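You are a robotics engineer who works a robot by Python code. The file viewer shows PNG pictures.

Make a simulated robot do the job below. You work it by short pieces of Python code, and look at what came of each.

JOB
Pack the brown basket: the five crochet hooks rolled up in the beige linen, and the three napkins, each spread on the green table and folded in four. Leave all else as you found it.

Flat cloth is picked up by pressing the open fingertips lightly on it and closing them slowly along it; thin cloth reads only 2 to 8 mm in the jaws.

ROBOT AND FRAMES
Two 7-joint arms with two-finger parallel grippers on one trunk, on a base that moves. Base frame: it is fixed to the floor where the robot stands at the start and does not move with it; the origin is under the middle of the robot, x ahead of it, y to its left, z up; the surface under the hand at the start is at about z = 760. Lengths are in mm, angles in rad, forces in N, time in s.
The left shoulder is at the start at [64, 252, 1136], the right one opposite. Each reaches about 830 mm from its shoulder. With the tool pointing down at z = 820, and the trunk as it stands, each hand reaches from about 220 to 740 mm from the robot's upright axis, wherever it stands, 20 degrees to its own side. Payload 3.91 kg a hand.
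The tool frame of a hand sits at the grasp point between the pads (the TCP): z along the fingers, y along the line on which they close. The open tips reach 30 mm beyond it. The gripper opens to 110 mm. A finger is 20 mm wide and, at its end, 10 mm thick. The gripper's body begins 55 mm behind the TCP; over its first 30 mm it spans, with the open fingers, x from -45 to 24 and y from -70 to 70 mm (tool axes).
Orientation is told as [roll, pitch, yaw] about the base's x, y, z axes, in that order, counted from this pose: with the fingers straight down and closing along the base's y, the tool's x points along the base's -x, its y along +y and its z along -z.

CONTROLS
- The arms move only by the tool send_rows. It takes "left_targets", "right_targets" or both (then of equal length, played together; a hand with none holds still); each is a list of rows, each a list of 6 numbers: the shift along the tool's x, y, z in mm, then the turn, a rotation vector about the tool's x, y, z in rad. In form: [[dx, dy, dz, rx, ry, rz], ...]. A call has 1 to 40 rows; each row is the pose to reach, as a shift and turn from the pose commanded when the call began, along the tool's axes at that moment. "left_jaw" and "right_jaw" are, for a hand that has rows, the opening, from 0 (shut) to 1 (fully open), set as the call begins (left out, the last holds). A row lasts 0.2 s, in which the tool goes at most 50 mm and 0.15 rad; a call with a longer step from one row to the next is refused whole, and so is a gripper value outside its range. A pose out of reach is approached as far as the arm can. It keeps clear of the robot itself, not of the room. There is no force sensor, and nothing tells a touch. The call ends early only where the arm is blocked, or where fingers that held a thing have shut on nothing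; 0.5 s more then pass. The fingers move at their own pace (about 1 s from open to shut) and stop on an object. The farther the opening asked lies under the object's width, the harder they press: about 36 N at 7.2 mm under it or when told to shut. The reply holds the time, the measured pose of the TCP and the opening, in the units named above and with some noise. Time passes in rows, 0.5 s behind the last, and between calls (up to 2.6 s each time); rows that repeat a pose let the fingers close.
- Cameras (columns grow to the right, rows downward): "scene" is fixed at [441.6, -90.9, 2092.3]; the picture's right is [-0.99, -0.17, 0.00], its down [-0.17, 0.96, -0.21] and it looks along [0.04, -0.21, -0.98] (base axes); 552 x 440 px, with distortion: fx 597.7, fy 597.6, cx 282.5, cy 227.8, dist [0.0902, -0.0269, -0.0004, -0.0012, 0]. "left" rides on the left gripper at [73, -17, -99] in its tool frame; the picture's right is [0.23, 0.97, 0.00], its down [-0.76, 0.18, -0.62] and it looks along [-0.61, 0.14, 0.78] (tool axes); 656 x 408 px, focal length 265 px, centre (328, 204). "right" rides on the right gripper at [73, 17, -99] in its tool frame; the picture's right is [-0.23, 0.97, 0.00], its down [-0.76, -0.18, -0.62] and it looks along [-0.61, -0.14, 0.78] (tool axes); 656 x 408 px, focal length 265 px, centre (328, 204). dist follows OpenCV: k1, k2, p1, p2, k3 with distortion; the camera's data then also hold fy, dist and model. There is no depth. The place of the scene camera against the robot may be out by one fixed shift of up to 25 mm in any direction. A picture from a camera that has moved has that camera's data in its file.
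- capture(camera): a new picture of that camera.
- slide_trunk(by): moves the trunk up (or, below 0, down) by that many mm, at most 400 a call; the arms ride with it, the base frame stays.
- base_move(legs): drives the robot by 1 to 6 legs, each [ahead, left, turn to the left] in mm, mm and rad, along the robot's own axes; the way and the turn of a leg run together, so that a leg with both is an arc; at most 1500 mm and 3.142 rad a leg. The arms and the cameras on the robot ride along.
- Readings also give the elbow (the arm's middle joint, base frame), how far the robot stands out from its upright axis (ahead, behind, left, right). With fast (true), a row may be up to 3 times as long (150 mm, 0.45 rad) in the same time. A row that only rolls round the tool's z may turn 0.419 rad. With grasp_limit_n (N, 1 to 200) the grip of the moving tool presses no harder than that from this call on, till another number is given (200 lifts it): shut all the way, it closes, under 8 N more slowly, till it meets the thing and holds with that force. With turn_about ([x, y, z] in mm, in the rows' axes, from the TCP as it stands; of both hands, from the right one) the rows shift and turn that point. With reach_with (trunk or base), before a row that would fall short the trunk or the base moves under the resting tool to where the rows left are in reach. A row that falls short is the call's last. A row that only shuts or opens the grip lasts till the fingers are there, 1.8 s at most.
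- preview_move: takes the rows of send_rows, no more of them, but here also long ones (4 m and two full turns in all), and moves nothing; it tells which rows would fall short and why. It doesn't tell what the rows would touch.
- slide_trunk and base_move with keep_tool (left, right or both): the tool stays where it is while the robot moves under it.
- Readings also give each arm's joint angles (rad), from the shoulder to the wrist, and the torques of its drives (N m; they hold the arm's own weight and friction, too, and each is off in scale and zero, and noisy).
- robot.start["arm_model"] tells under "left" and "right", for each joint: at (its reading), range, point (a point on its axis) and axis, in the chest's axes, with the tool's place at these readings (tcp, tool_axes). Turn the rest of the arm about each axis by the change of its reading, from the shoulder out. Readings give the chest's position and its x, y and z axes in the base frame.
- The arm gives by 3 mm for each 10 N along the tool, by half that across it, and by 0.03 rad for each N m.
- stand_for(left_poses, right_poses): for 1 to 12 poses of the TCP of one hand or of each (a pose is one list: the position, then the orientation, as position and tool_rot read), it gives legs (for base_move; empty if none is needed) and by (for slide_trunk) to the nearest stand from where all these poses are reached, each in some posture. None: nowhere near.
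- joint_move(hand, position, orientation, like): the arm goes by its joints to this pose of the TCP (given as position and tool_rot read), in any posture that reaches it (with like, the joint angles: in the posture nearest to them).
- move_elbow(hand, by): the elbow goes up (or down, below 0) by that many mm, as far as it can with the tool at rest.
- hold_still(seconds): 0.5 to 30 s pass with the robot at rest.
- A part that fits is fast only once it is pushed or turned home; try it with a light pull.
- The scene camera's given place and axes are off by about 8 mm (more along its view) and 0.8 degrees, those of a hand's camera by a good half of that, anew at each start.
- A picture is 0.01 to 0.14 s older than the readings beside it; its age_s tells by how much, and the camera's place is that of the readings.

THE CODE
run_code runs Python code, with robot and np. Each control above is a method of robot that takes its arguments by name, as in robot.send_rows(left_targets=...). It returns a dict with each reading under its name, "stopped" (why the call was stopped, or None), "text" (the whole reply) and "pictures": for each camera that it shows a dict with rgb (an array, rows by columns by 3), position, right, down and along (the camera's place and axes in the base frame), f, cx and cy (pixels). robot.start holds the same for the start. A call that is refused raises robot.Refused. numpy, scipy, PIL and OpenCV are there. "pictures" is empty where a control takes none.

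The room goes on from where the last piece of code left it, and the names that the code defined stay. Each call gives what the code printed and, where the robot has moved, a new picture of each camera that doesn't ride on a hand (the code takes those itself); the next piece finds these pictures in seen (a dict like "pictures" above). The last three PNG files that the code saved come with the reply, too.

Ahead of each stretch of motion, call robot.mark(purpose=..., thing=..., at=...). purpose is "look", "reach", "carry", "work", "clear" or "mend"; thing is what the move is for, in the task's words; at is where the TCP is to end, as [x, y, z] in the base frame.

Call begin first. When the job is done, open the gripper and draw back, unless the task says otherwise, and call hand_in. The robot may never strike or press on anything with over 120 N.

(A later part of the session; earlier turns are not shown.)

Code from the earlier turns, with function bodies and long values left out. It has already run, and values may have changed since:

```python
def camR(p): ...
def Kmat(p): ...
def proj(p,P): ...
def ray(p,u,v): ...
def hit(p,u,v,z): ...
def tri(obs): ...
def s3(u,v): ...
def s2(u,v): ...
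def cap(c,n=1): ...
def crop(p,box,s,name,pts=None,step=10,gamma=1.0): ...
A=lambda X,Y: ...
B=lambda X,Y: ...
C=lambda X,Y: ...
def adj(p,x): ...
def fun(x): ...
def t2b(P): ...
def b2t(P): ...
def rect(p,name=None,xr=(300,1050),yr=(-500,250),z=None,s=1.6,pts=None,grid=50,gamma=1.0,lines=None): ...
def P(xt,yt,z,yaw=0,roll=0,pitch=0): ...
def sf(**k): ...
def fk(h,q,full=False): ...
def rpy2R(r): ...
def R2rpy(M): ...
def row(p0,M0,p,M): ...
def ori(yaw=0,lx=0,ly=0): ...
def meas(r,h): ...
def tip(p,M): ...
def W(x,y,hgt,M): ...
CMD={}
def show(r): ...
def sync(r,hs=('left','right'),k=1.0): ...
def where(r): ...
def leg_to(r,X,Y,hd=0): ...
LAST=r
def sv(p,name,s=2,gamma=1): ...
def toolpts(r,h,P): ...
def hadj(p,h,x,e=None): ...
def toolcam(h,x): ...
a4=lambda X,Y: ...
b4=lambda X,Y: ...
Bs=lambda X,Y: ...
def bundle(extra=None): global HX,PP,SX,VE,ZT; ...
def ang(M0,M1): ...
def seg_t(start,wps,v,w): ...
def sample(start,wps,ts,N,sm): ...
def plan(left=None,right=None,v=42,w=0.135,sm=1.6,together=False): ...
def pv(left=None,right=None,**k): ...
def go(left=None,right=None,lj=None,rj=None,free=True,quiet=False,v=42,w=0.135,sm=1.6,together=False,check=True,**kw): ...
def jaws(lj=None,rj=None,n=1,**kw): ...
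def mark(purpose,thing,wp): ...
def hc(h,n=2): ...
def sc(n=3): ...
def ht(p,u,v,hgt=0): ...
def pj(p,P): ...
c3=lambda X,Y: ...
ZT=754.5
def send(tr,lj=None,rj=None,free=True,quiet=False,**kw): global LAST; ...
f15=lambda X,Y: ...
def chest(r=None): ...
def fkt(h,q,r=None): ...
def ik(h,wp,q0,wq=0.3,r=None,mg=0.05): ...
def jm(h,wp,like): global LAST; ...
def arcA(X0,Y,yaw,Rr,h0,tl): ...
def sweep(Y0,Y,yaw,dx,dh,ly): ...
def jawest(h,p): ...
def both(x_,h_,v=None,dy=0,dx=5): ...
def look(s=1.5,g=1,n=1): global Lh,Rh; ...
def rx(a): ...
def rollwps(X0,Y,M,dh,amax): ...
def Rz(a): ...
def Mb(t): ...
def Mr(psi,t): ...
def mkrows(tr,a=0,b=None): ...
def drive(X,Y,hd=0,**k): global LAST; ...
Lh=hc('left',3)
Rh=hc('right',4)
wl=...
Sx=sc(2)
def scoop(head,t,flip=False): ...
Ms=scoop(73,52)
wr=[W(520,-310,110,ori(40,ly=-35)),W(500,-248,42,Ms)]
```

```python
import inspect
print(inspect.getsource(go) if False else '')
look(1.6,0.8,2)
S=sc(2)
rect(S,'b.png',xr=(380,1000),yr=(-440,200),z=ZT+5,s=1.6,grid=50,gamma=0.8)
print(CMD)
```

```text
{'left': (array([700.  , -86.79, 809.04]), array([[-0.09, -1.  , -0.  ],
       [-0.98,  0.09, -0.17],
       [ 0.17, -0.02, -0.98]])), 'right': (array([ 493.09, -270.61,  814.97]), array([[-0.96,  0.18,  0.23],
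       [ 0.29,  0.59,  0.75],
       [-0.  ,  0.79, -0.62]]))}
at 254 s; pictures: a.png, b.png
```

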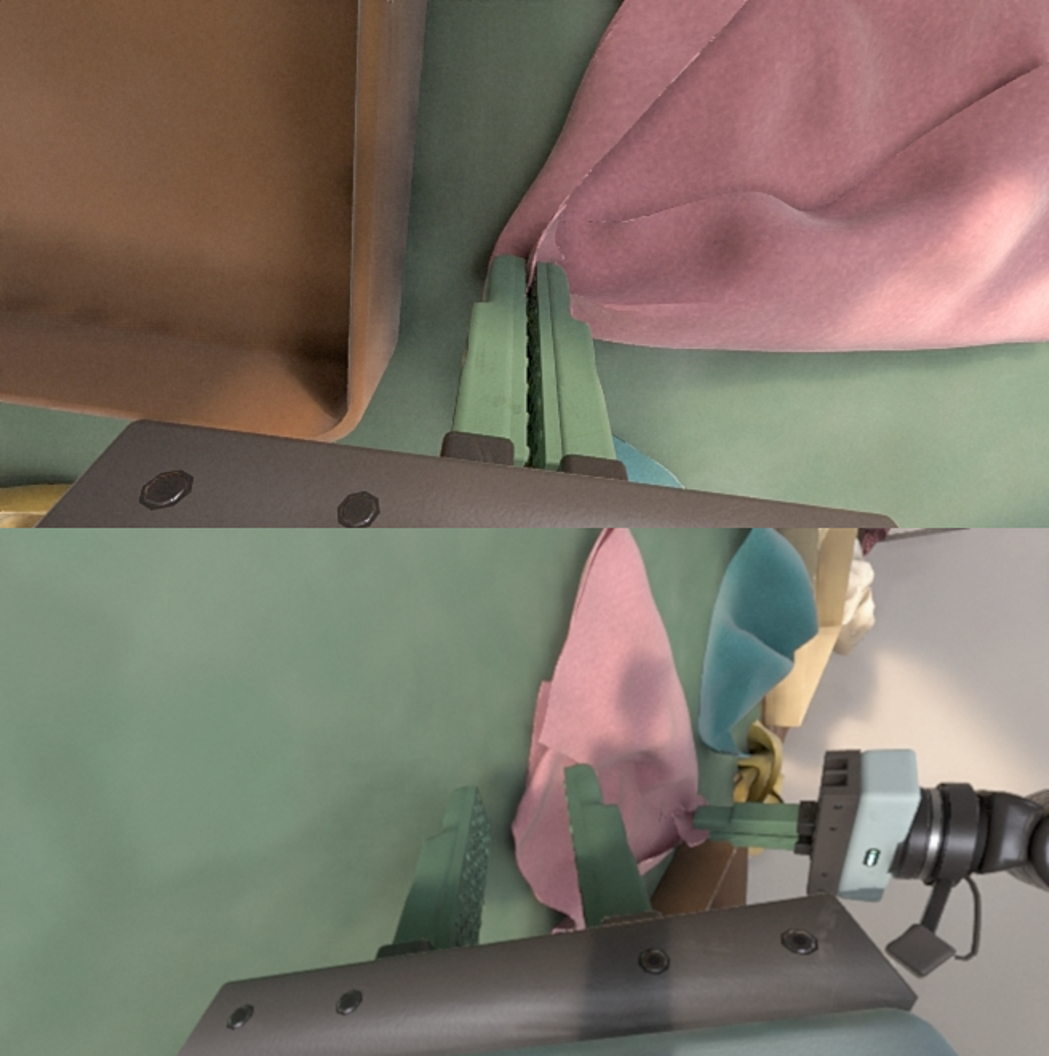

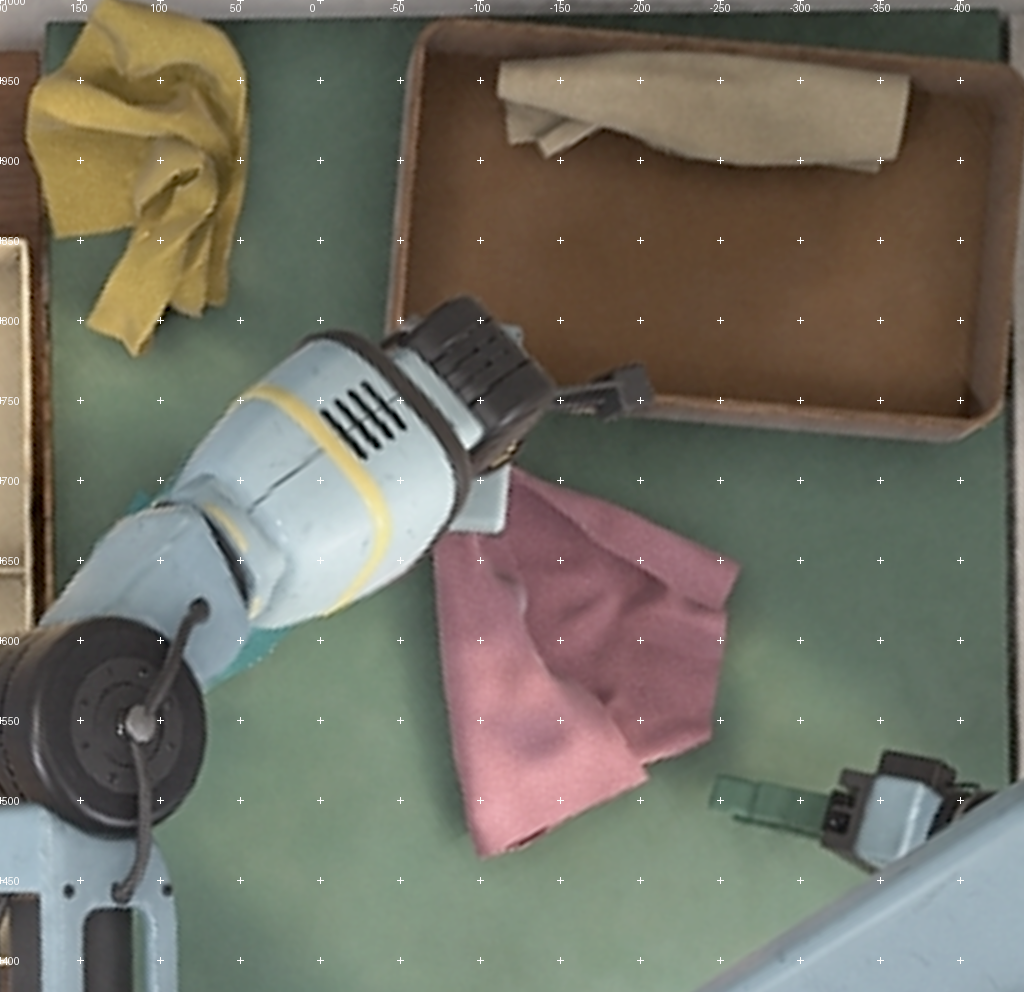

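```python
crop(Rh,(270,50,450,270),5,'a.png',gamma=0.8)
rect(S,'b.png',xr=(440,720),yr=(-290,-50),z=ZT+10,s=4,grid=20,gamma=0.8)
crop(Lh,(400,0,656,230),4,'c.png',gamma=0.8)
```

```text
at 254 s; pictures: a.png, b.png, c.png
```

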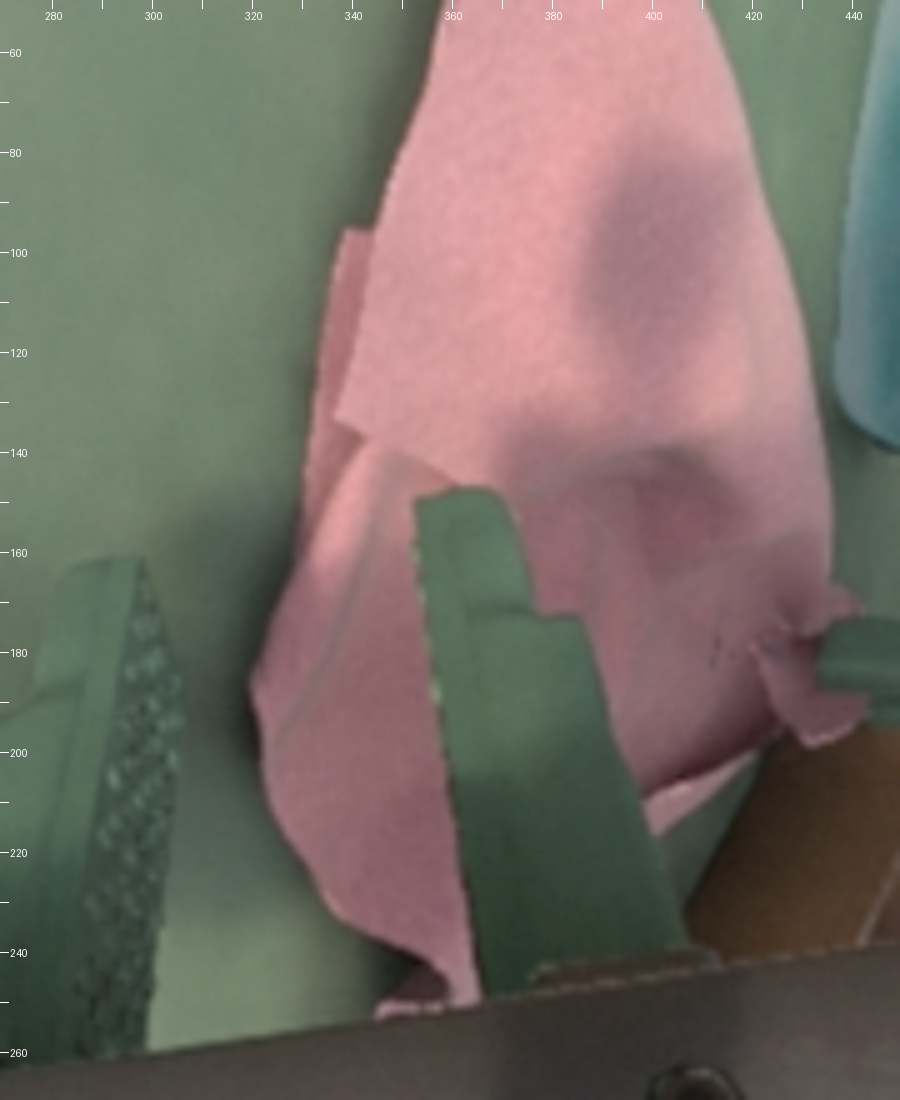

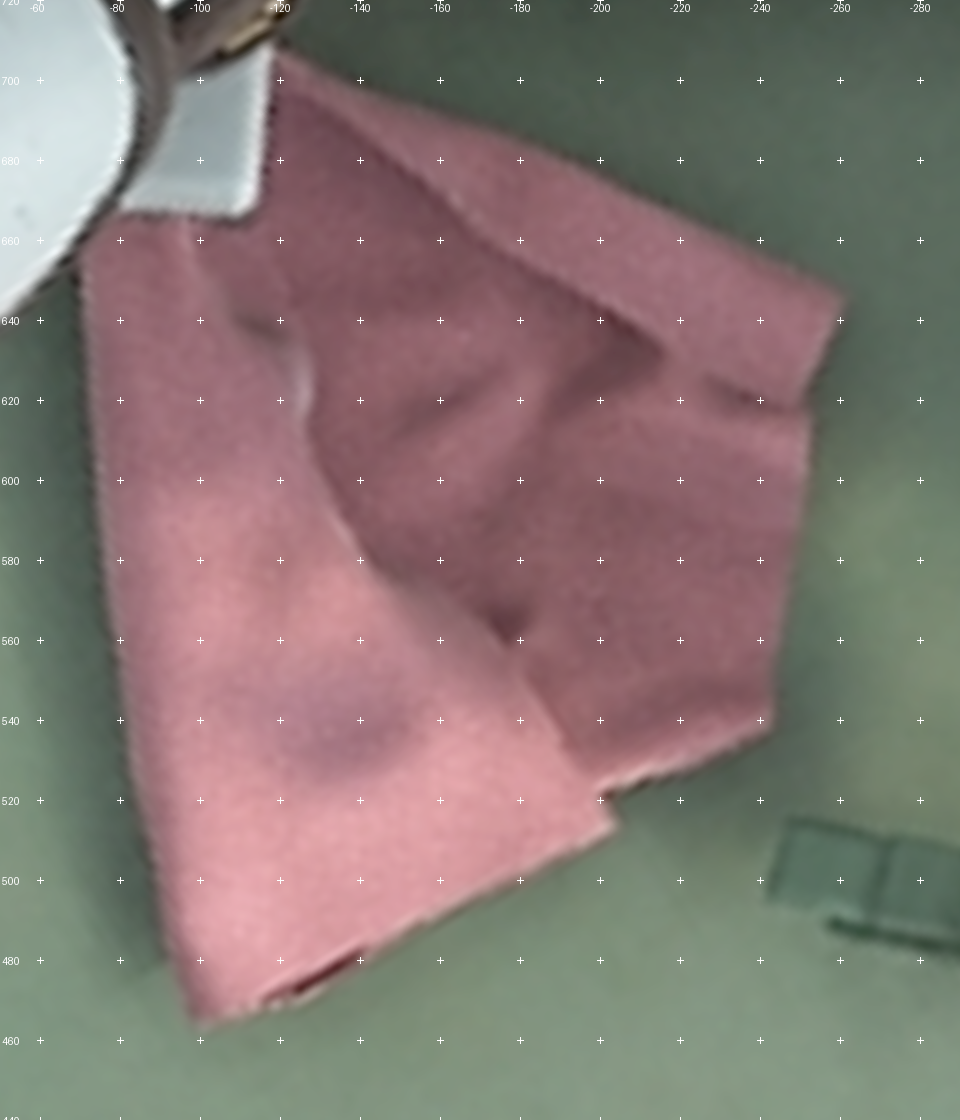

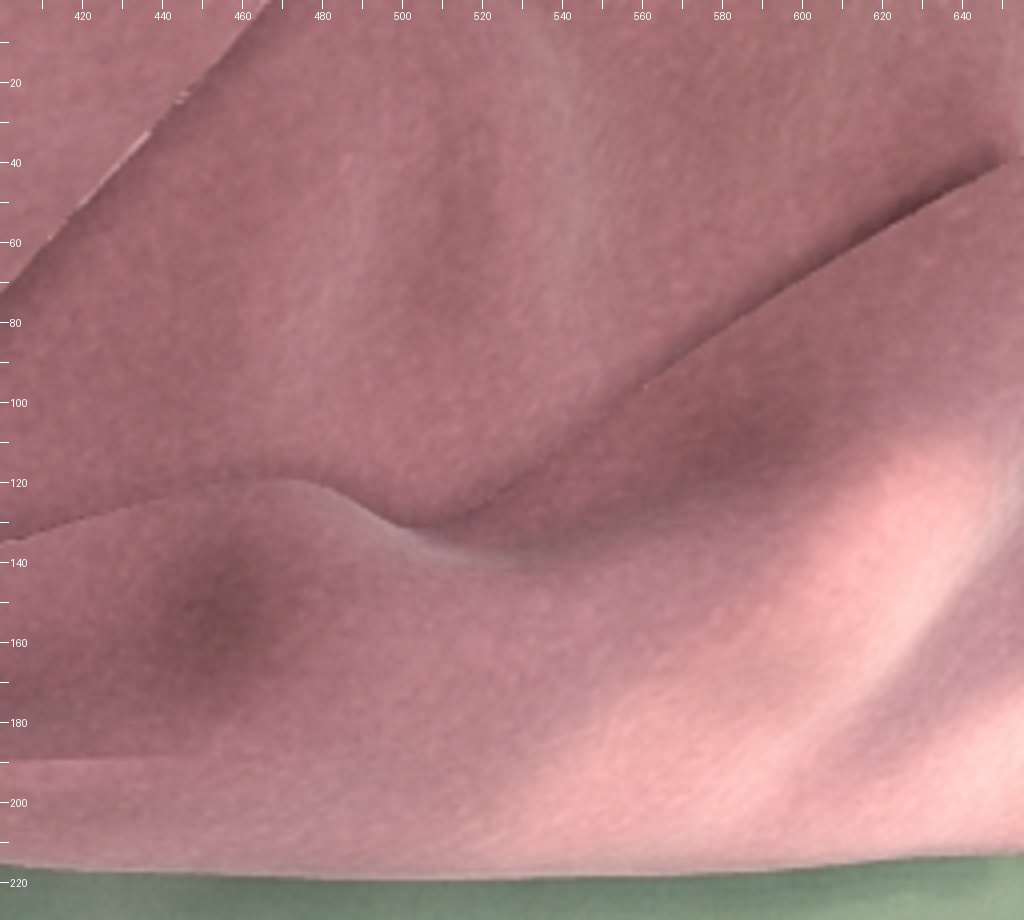

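```python
def sp(cam,X,Y,h):
    P=t2b(np.array([X,Y,ZT+h]))
    return pj(cam,P)
try:
    print(sp(S,513.5,-205,10))
except Exception as e: print('err',e)
for nm,(X,Y),(u,v) in [('D',(513.5,-205),(336,133)),('foldR',(537,-243),(319.5,185)),('cross',(521,-199),(344,138))]:
    a=sp(S,X,Y,10)
    r=tri([(S,a[0],a[1]),(Rh,u,v)])
    print(nm,r)
    try: print(b2t(r)-[0,0,ZT])
    except Exception as e: print(b2t(r[0])-[0,0,ZT])
for h in (3,8,12,16,20): print(h,ht(Rh,336,133,h),ht(Rh,338,95,h),ht(Rh,329,160,h))
```

```text
[[587.74 -25.98]]
Traceback (most recent call last):
  File "code75", line 9, in <module>
    r=tri([(S,a[0],a[1]),(Rh,u,v)])
                   ~^^^
IndexError: index 1 is out of bounds for axis 0 with size 1
at 254 s; pictures: none, as the robot has not moved
```

```python
import dis
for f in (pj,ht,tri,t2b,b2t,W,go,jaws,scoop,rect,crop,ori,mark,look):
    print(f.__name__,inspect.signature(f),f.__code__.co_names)
print(t2b(np.array([513.5,-205,ZT+10])))
print(pj(S,np.array([513.5,-205,ZT+10])))
print(ht(S,*pj(S,np.array([513.5,-205,ZT+10]))[0],10))
```

```text
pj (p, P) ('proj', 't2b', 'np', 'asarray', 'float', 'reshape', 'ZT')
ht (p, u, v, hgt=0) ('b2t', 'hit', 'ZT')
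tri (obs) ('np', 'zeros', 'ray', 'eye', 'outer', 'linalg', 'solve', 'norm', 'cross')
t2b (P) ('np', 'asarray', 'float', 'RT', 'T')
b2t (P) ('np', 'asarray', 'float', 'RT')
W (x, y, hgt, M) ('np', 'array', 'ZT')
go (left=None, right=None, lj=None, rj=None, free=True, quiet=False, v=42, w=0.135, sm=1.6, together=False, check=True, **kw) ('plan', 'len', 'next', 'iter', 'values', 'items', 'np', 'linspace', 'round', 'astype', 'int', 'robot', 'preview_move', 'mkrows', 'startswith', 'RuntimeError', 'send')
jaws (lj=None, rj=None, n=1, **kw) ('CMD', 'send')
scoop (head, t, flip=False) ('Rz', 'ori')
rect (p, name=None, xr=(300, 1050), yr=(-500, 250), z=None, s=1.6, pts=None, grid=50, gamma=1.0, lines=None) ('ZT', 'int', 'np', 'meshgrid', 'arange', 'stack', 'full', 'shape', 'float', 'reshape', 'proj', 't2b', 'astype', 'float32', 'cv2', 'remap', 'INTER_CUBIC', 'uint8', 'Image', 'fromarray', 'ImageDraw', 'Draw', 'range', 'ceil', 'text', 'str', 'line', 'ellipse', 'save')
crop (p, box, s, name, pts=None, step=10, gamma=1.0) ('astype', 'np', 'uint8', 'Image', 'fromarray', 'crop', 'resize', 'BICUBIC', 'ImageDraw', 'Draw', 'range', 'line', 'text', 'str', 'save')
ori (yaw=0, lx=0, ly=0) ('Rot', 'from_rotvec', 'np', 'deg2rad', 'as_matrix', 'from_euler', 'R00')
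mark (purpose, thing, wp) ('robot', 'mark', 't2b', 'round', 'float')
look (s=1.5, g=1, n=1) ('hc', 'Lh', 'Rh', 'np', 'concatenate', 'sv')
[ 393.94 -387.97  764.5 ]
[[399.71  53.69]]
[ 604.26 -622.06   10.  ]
at 254 s; pictures: none, as the robot has not moved
```

```python
def tr2(camA,XYh,camB,uv):
    a=pj(camA,XYh)[0]
    r=tri([(camA,a[0],a[1]),(camB,uv[0],uv[1])])
    if isinstance(r,tuple): return np.round(b2t(r[0])-[0,0,ZT],1),np.round(r[1],1)
    return np.round(b2t(r)-[0,0,ZT],1)
for nm,(X,Y),uv in [('D',(513.5,-205),(336,133)),('foldR',(537,-243),(319.5,185)),('cross',(521,-199),(344,138))]:
    print(nm,tr2(S,[X,Y,10],Rh,uv))
for h in (3,8,12,16,20): print(h,ht(Rh,336,133,h),ht(Rh,338,95,h),ht(Rh,329,160,h))
```

```text
D (array([ 514.1, -204.9,   13. ]), array([1., 1.]))
foldR (array([ 535.8, -241.5,   10.9]), array([1.6, 1.6]))
cross (array([ 522.4, -199.6,   13.4]), array([2.1, 2.1]))
3 [ 524.32 -196.47    3.  ] [ 503.01 -178.22    3.  ] [ 535.39 -215.51    3.  ]
8 [ 519.67 -200.9     8.  ] [ 499.15 -183.33    8.  ] [ 530.32 -219.23    8.  ]
12 [ 515.95 -204.45   12.  ] [ 496.06 -187.41   12.  ] [ 526.27 -222.21   12.  ]
16 [ 512.22 -207.99   16.  ] [ 492.97 -191.5    16.  ] [ 522.22 -225.18   16.  ]
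20 [ 508.5  -211.53   20.  ] [ 489.88 -195.59   20.  ] [ 518.17 -228.16   20.  ]
at 254 s; pictures: none, as the robot has not moved
```

```python
def edge_h(cam,uvs,poly,camS=None,h0=10):
    # poly: table XY points of the edge as seen in the scene rect at height h0
    camS=camS or S
    pts=[]
    for a,b in zip(poly[:-1],poly[1:]):
        for t in np.linspace(0,1,30): pts.append(np.array(a)*(1-t)+np.array(b)*t)
    for uv in uvs:
        best=None
        for p in pts:
            r,e=tr2(camS,[p[0],p[1],h0],cam,uv)
            if best is None or e[0]<best[1]: best=(r,e[0])
        print(uv,best)
edge_h(Rh,[(336,133),(341,115),(344,97),(348,80),(355,65),(358,50),(364,30),(372,10)],[(513.5,-205),(482,-141),(470,-116),(464,-100)])
print()
edge_h(Lh,[(650,40),(620,53),(590,72),(560,96),(530,118),(505,131),(470,119),(430,125),(400,134)],[(513.5,-205),(535,-190),(560,-175),(578,-145),(595,-133),(612,-126),(635,-122),(642,-108),(665,-97)])
sv(Rh,'a.png',1.6,0.8)
```

```text
(336, 133) (array([ 514.1, -204.9,   13. ]), np.float64(1.0))
(341, 115) (array([ 508.1, -193.4,   13.1]), np.float64(0.3))
(344, 97) (array([ 502.1, -182.3,   11.7]), np.float64(0.5))
(348, 80) (array([ 496.3, -169.8,   10. ]), np.float64(0.2))
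(355, 65) (array([ 491.4, -160.2,   12.6]), np.float64(0.2))
(358, 50) (array([ 486.3, -149.7,   10.9]), np.float64(0.0))
(364, 30) (array([ 479.6, -135.8,   10.7]), np.float64(0.1))
(372, 10) (array([ 473.2, -122.5,   12.3]), np.float64(0.0))

(650, 40) (array([ 560.3, -173.1,   13.7]), np.float64(0.1))
(620, 53) (array([ 565.1, -167.2,    7.8]), np.float64(0.0))
(590, 72) (array([ 571.7, -157.7,    4.2]), np.float64(0.1))
(560, 96) (array([ 580.4, -145. ,    3.5]), np.float64(0.0))
(530, 118) (array([ 595.6, -132.7,    9.5]), np.float64(0.1))
(505, 131) (array([ 610.6, -125.2,   15.8]), np.float64(0.0))
(470, 119) (array([ 621.5, -126.8,   -1.8]), np.float64(0.0))
(430, 125) (array([ 640.6, -119.5,   -8.7]), np.float64(0.0))
(400, 134) (array([ 653.7, -109.6,  -20.1]), np.float64(0.0))
at 254 s; pictures: a.png
```

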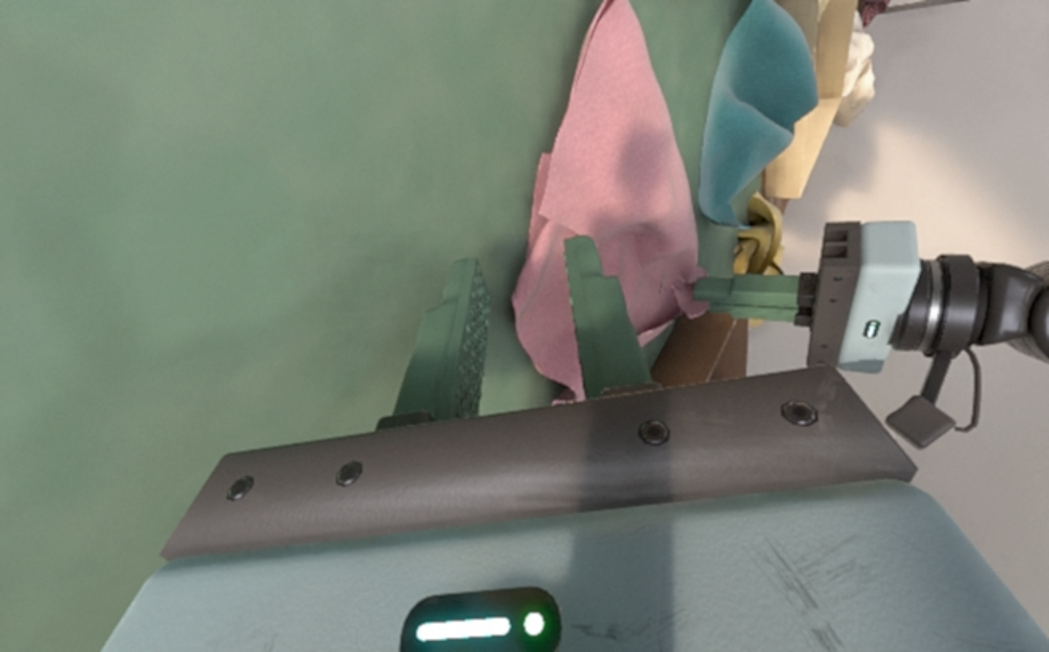

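```python
Mb=ori(67,ly=-18)
wp=W(628,-256,52,Mb)
mark('reach','pink napkin',W(630,-246,10,Mb))
go(right=[W(560,-262,62,Rz(40)@scoop(73,30)),wp],rj=54)
look(1.6,0.8,2)
rect(Rh,'b.png',xr=(540,720),yr=(-310,-150),z=ZT+10,s=5,grid=20,gamma=0.8)
```

```text
left tip [700.1 -91.7  25.5] err [0.1 0.3 0.5] w 2.0 elbow [ 514.  145. 1141.] q [ 2.11  0.12 -2.2   1.16  2.05 -0.91  2.33]
right tip [ 627.9 -255.8   52.6] err [-0.1  0.3  0.6] w 53.8 elbow [ 462. -556. 1132.] q [ 2.07  0.66 -1.97  1.72  1.73 -0.92 -0.2 ]
at 257 s; pictures: scene, a.png, b.png
```

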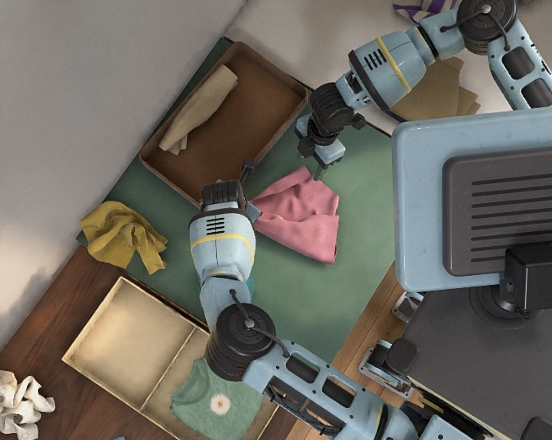

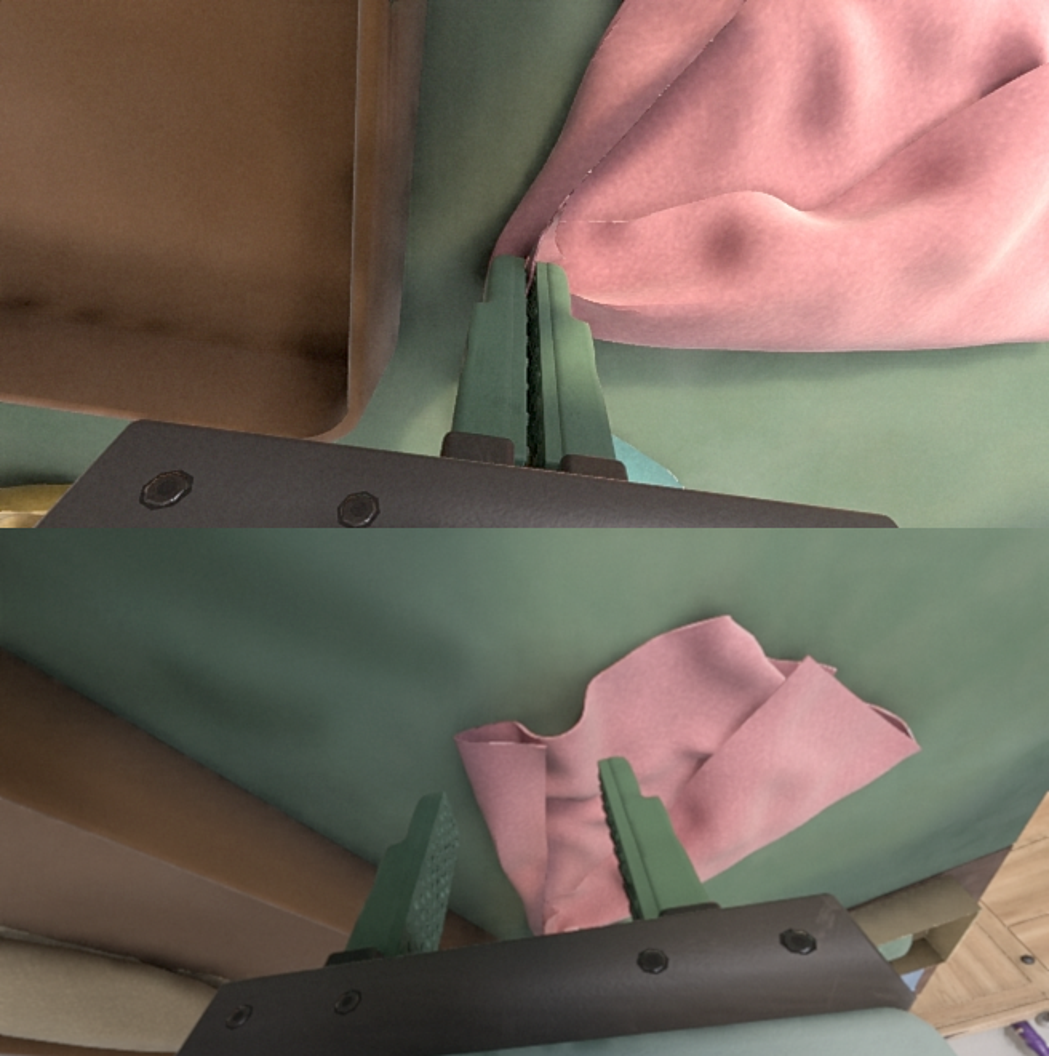

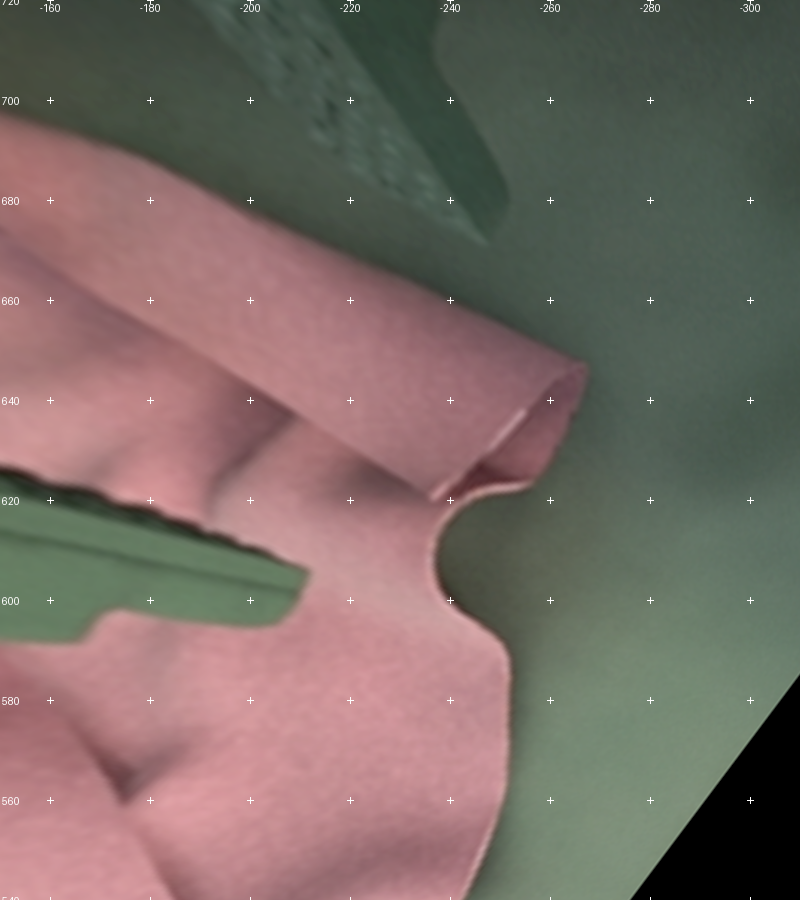

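```python
S=sc(3)
crop(Rh,(250,80,410,230),6,'a.png',gamma=0.8)
rect(S,'b.png',xr=(560,720),yr=(-300,-140),z=ZT+10,s=5,grid=20,gamma=0.8)
for nm,XY,uv in [('B',(617,-250),(341,135.5)),('hinge',(645,-261),(284,132)),('D',(513.5,-205),(505,80)),('nearL',(464,-100),(575,137))]:
    print(nm,tr2(S,[*XY,10],Rh,uv))
```

```text
B (array([ 616. , -246.8,   22.2]), array([0.7, 0.7]))
hinge (array([ 647.5, -263. ,    5.7]), array([2., 2.]))
D (array([ 513.5, -204.1,   13.6]), array([0.2, 0.2]))
nearL (array([464.1, -99.2,  14.5]), array([0.3, 0.3]))
at 257 s; pictures: a.png, b.png
```

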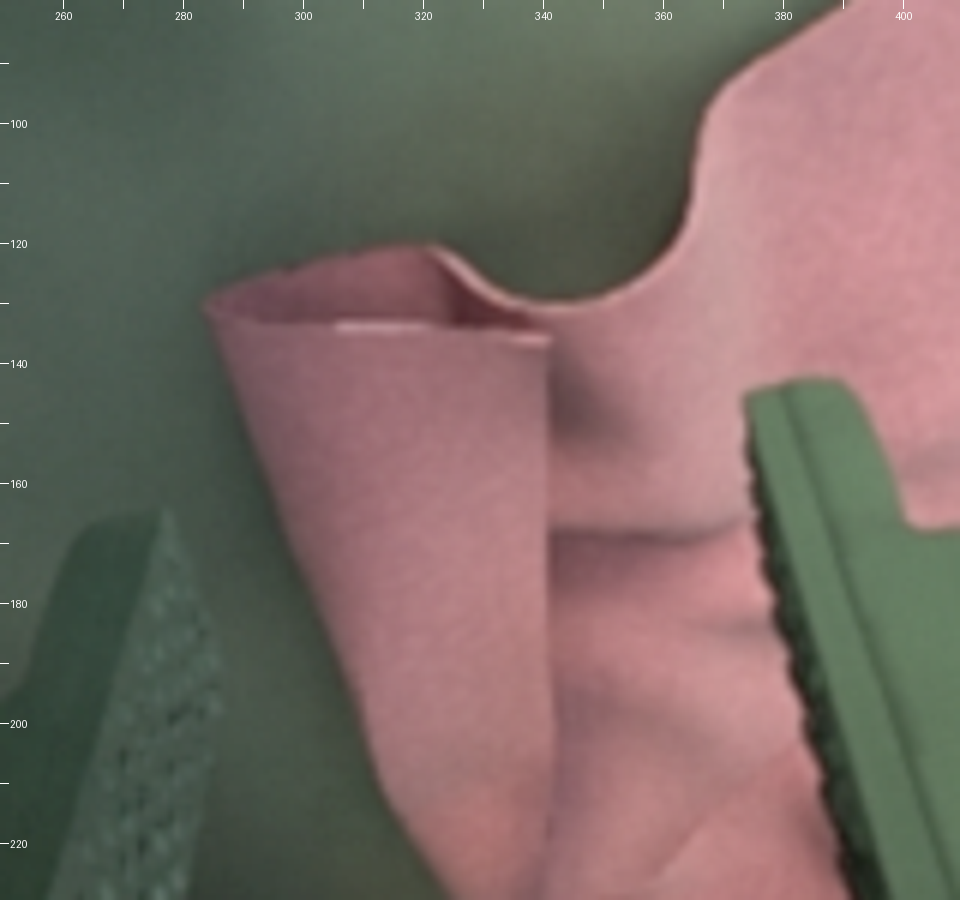

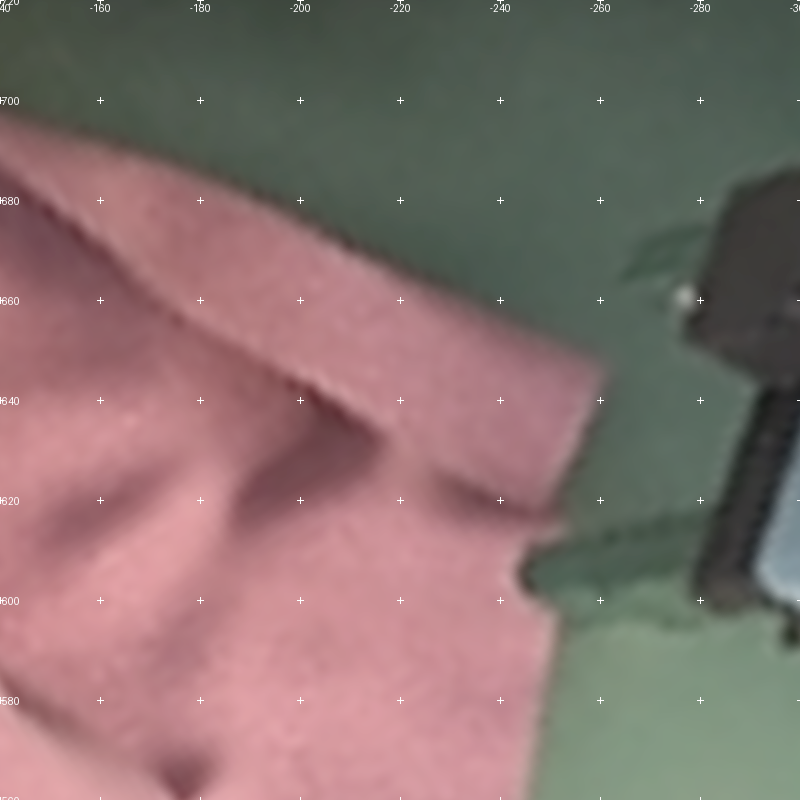

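```python
Mb=Rz(-23)@ori(90,ly=-10)
u=np.array([0.92,-0.39])
c=np.array([641.,-244.])
go(right=[W(*c,26,Mb),(*W(*c,12,Mb),8)],quiet=True)
c2=c+u*14
mark('reach','pink napkin',W(*c2,17,Mb))
go(right=[(*W(*c2,17,Mb),1.3)],rj=14,grasp_limit_n=7)
look(1.6,0.8,1)
```

```text
left tip [700.1 -91.7  25.5] err [0.1 0.3 0.5] w 2.0 elbow [ 514.  146. 1142.] q [ 2.11  0.12 -2.2   1.16  2.05 -0.91  2.33]
right tip [ 653.7 -248.8   16.6] err [-0.   0.6 -0.3] w 12.2 elbow [ 485. -513. 1126.] q [ 2.05  0.51 -2.04  1.59  1.59 -0.93 -0.1 ]
at 264 s; pictures: scene, a.png
```

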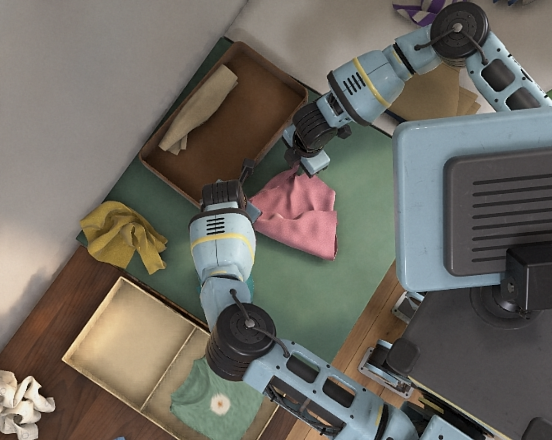

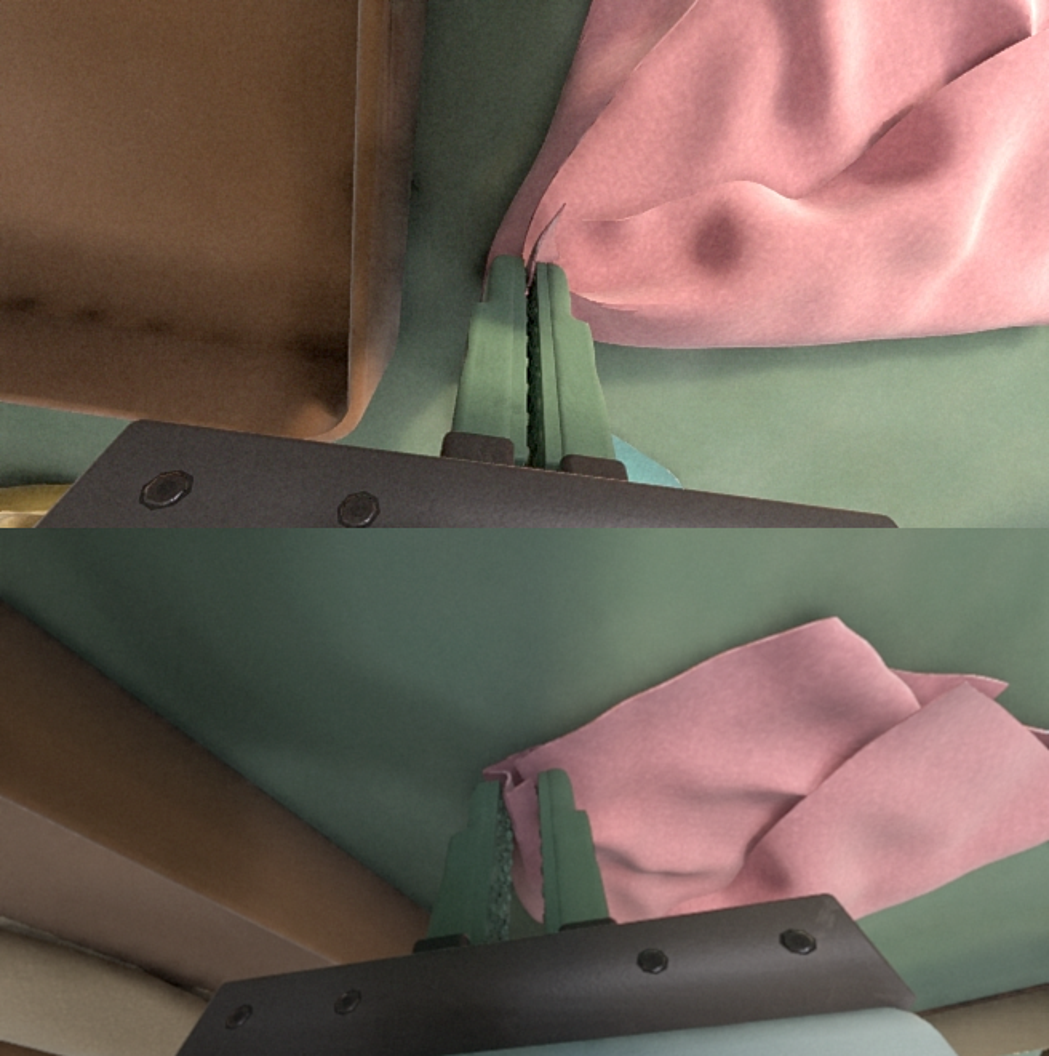

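```python
Rh=hc('right',3)
crop(Rh,(270,110,400,260),7,'a.png',gamma=0.8)
```

```text
at 264 s; pictures: a.png
```

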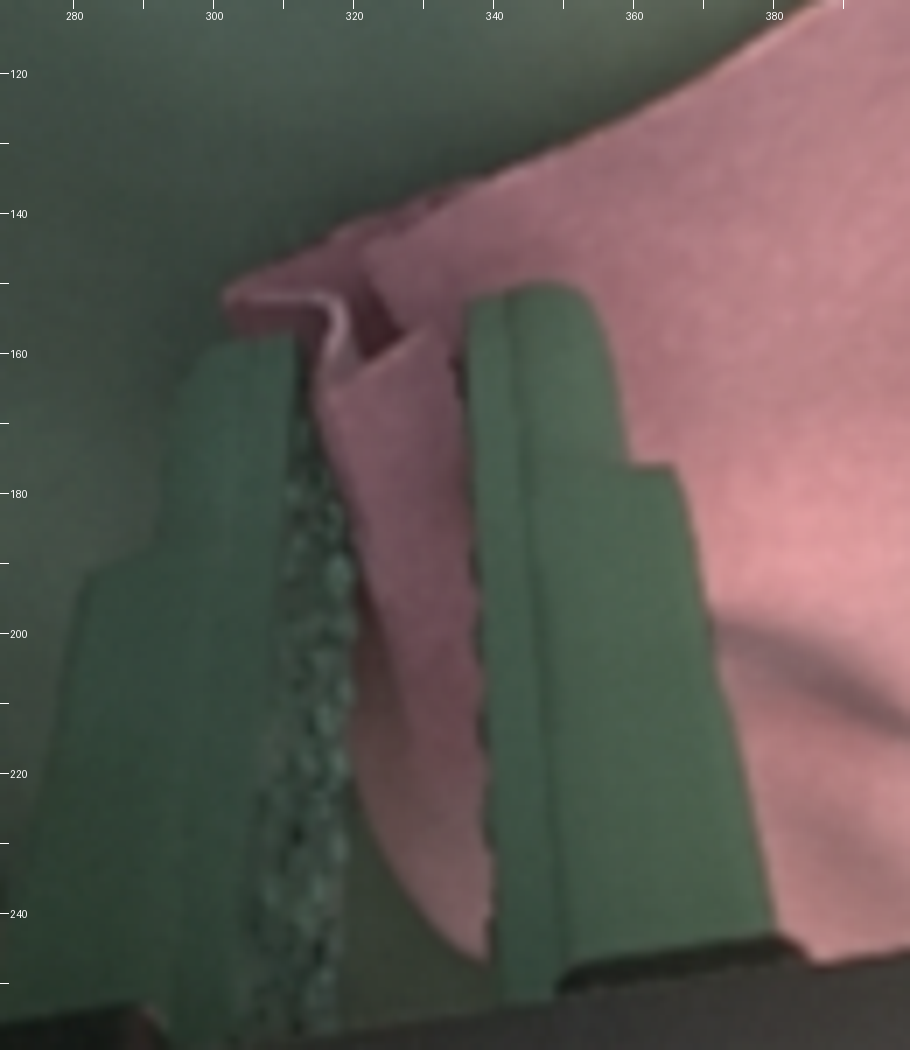

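```python
go(right=[(*W(*c2,15,Mb),1.0)],rj=0,grasp_limit_n=7,quiet=True)
jaws(None,0,n=1,grasp_limit_n=25)
ML=ori(85,ly=10)
pv([W(650,-100,120,ML),W(560,-120,255,ori(90,ly=10))],[W(620,-265,120,ori(80,ly=-10)),W(560,-295,255,ori(90,ly=-10))])
look(1.6,0.8,1)
```

```text
left tip [700.1 -91.7  25.4] err [0.1 0.3 0.4] w 2.0 elbow [ 514.  146. 1142.] q [ 2.11  0.12 -2.2   1.16  2.05 -0.91  2.33]
right tip [ 653.8 -249.4   15.1] err [ 0.  -0.   0.1] w 9.0 elbow [ 485. -513. 1125.] q [ 2.05  0.51 -2.04  1.59  1.59 -0.93 -0.1 ]
9 rows: every row is in reach
at 266 s; pictures: scene, a.png
```

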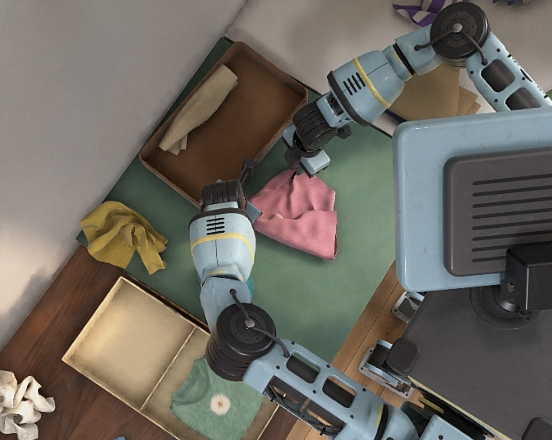

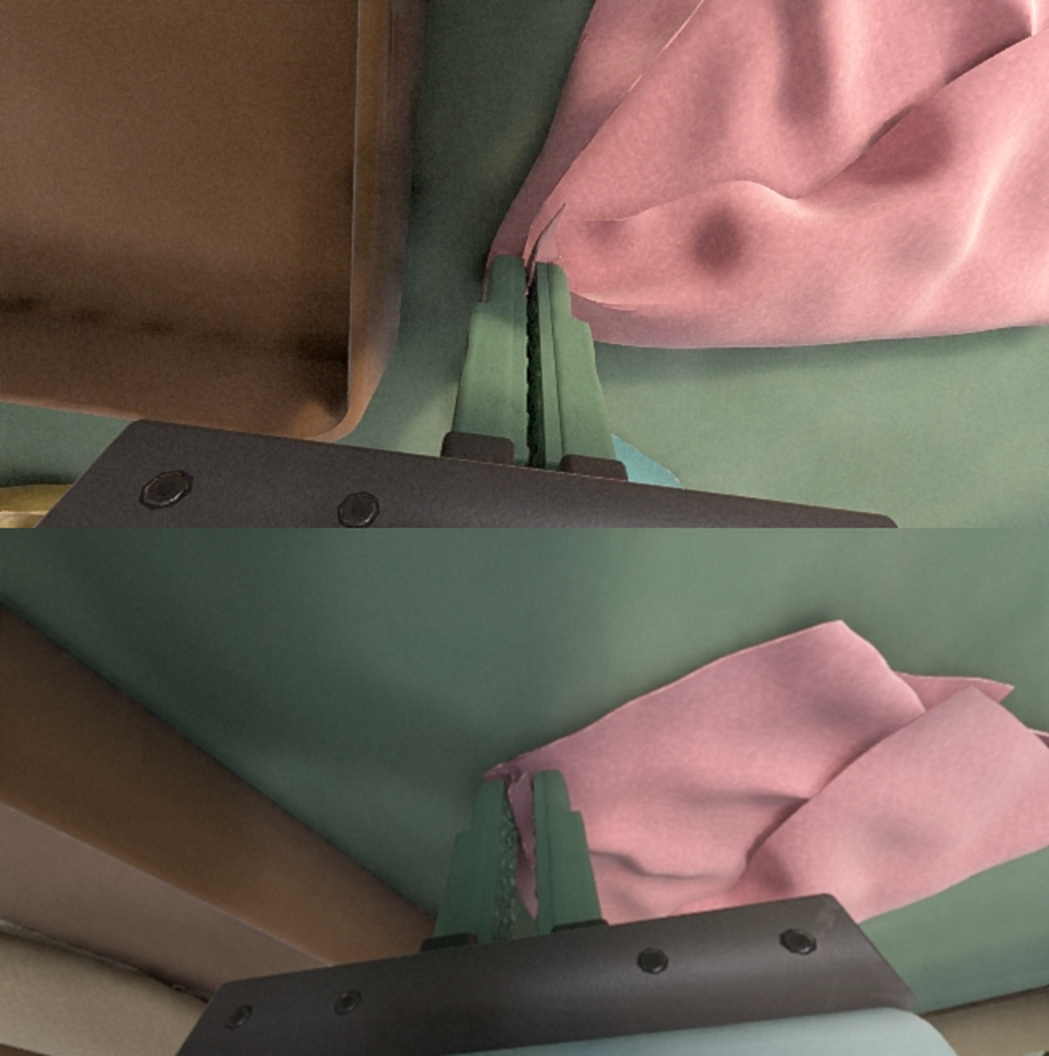

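```python
jaws(None,0,n=2,grasp_limit_n=25)
print(LAST['text'][:1500])
Rh=hc('right',2)
crop(Rh,(270,110,400,260),6,'a.png',gamma=0.8)
```

```text
left tip [700.1 -91.7  25.4] err [0.1 0.3 0.4] w 2.0 elbow [ 514.  146. 1142.] q [ 2.11  0.12 -2.2   1.16  2.05 -0.91  2.33]
right tip [ 653.8 -249.4   15.2] err [ 0.  -0.   0.2] w 9.0 elbow [ 485. -513. 1125.] q [ 2.05  0.51 -2.04  1.59  1.59 -0.93 -0.1 ]
time_s: 266.8
left_position: [611.9, -351.0, 809.4]
left_tool_rot: [-0.016, 0.175, 1.082]
left_gripper_width: 2.0
left_joint angles: [2.107, 0.119, -2.197, 1.157, 2.054, -0.909, 2.325]
left_joint torques: [19.49, 0.2, 3.82, -2.73, 0.33, 0.27, -0.13]
left_elbow: [530.0, -64.9, 1142.0]
right_position: [502.4, -487.0, 799.2]
right_tool_rot: [0.003, -0.174, 0.775]
right_gripper_width: 9.0
right_joint angles: [2.046, 0.51, -2.042, 1.592, 1.59, -0.93, -0.103]
right_joint torques: [22.87, -0.06, 4.58, -0.32, -0.06, 0.0, 0.0]
right_elbow: [248.1, -661.0, 1125.2]
right joints allow a turn about the tool's z of: [3.142, -2.793]
trunk travel left (down, up): [-399.0, 115.0]
robot x, y, heading: [62.7, -157.0, -0.393]
stands out: [640.0, 290.0, 340.0, 470.0]
chest position: [102.6, -175.8, 1145.5]
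chest axes: [[0.8234, -0.3445, -0.451], [0.3859, 0.9225, 0.0], [0.416, -0.174, 0.8925]]
at 267 s; pictures: scene, a.png
```

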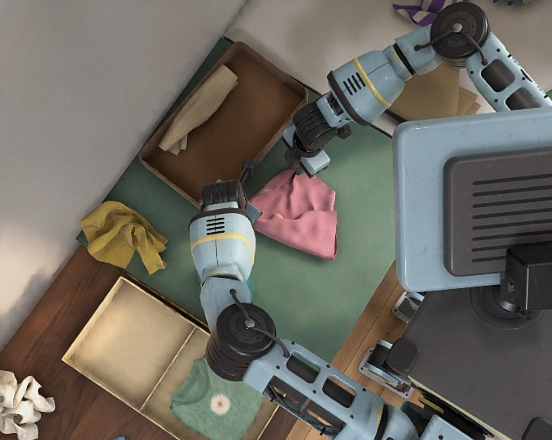

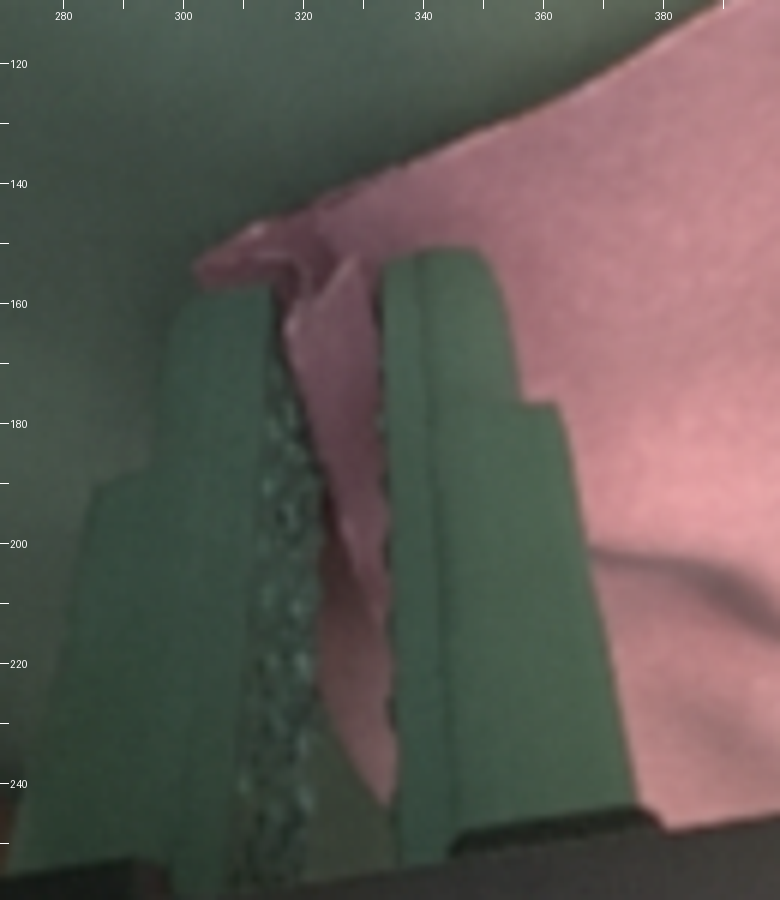

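```python
ML=ori(85,ly=10)
mark('work','pink napkin',W(560,-295,255,ori(90,ly=-10)))
go(left=[W(685,-95,70,ML)],right=[W(645,-252,65,Mb)],together=True,v=25)
look(1.6,0.8,1)
```

```text
left tip [685.6 -94.7  70.8] err [0.6 0.4 0.8] w 2.0 elbow [ 511.  159. 1176.] q [ 2.22  0.16 -2.17  1.3   2.05 -0.94  2.41]
right tip [ 645.5 -251.5   64.8] err [ 0.6  0.4 -0.2] w 9.0 elbow [ 478. -527. 1154.] q [ 2.15  0.56 -2.02  1.7   1.64 -1.   -0.07]
at 268 s; pictures: scene, a.png
```

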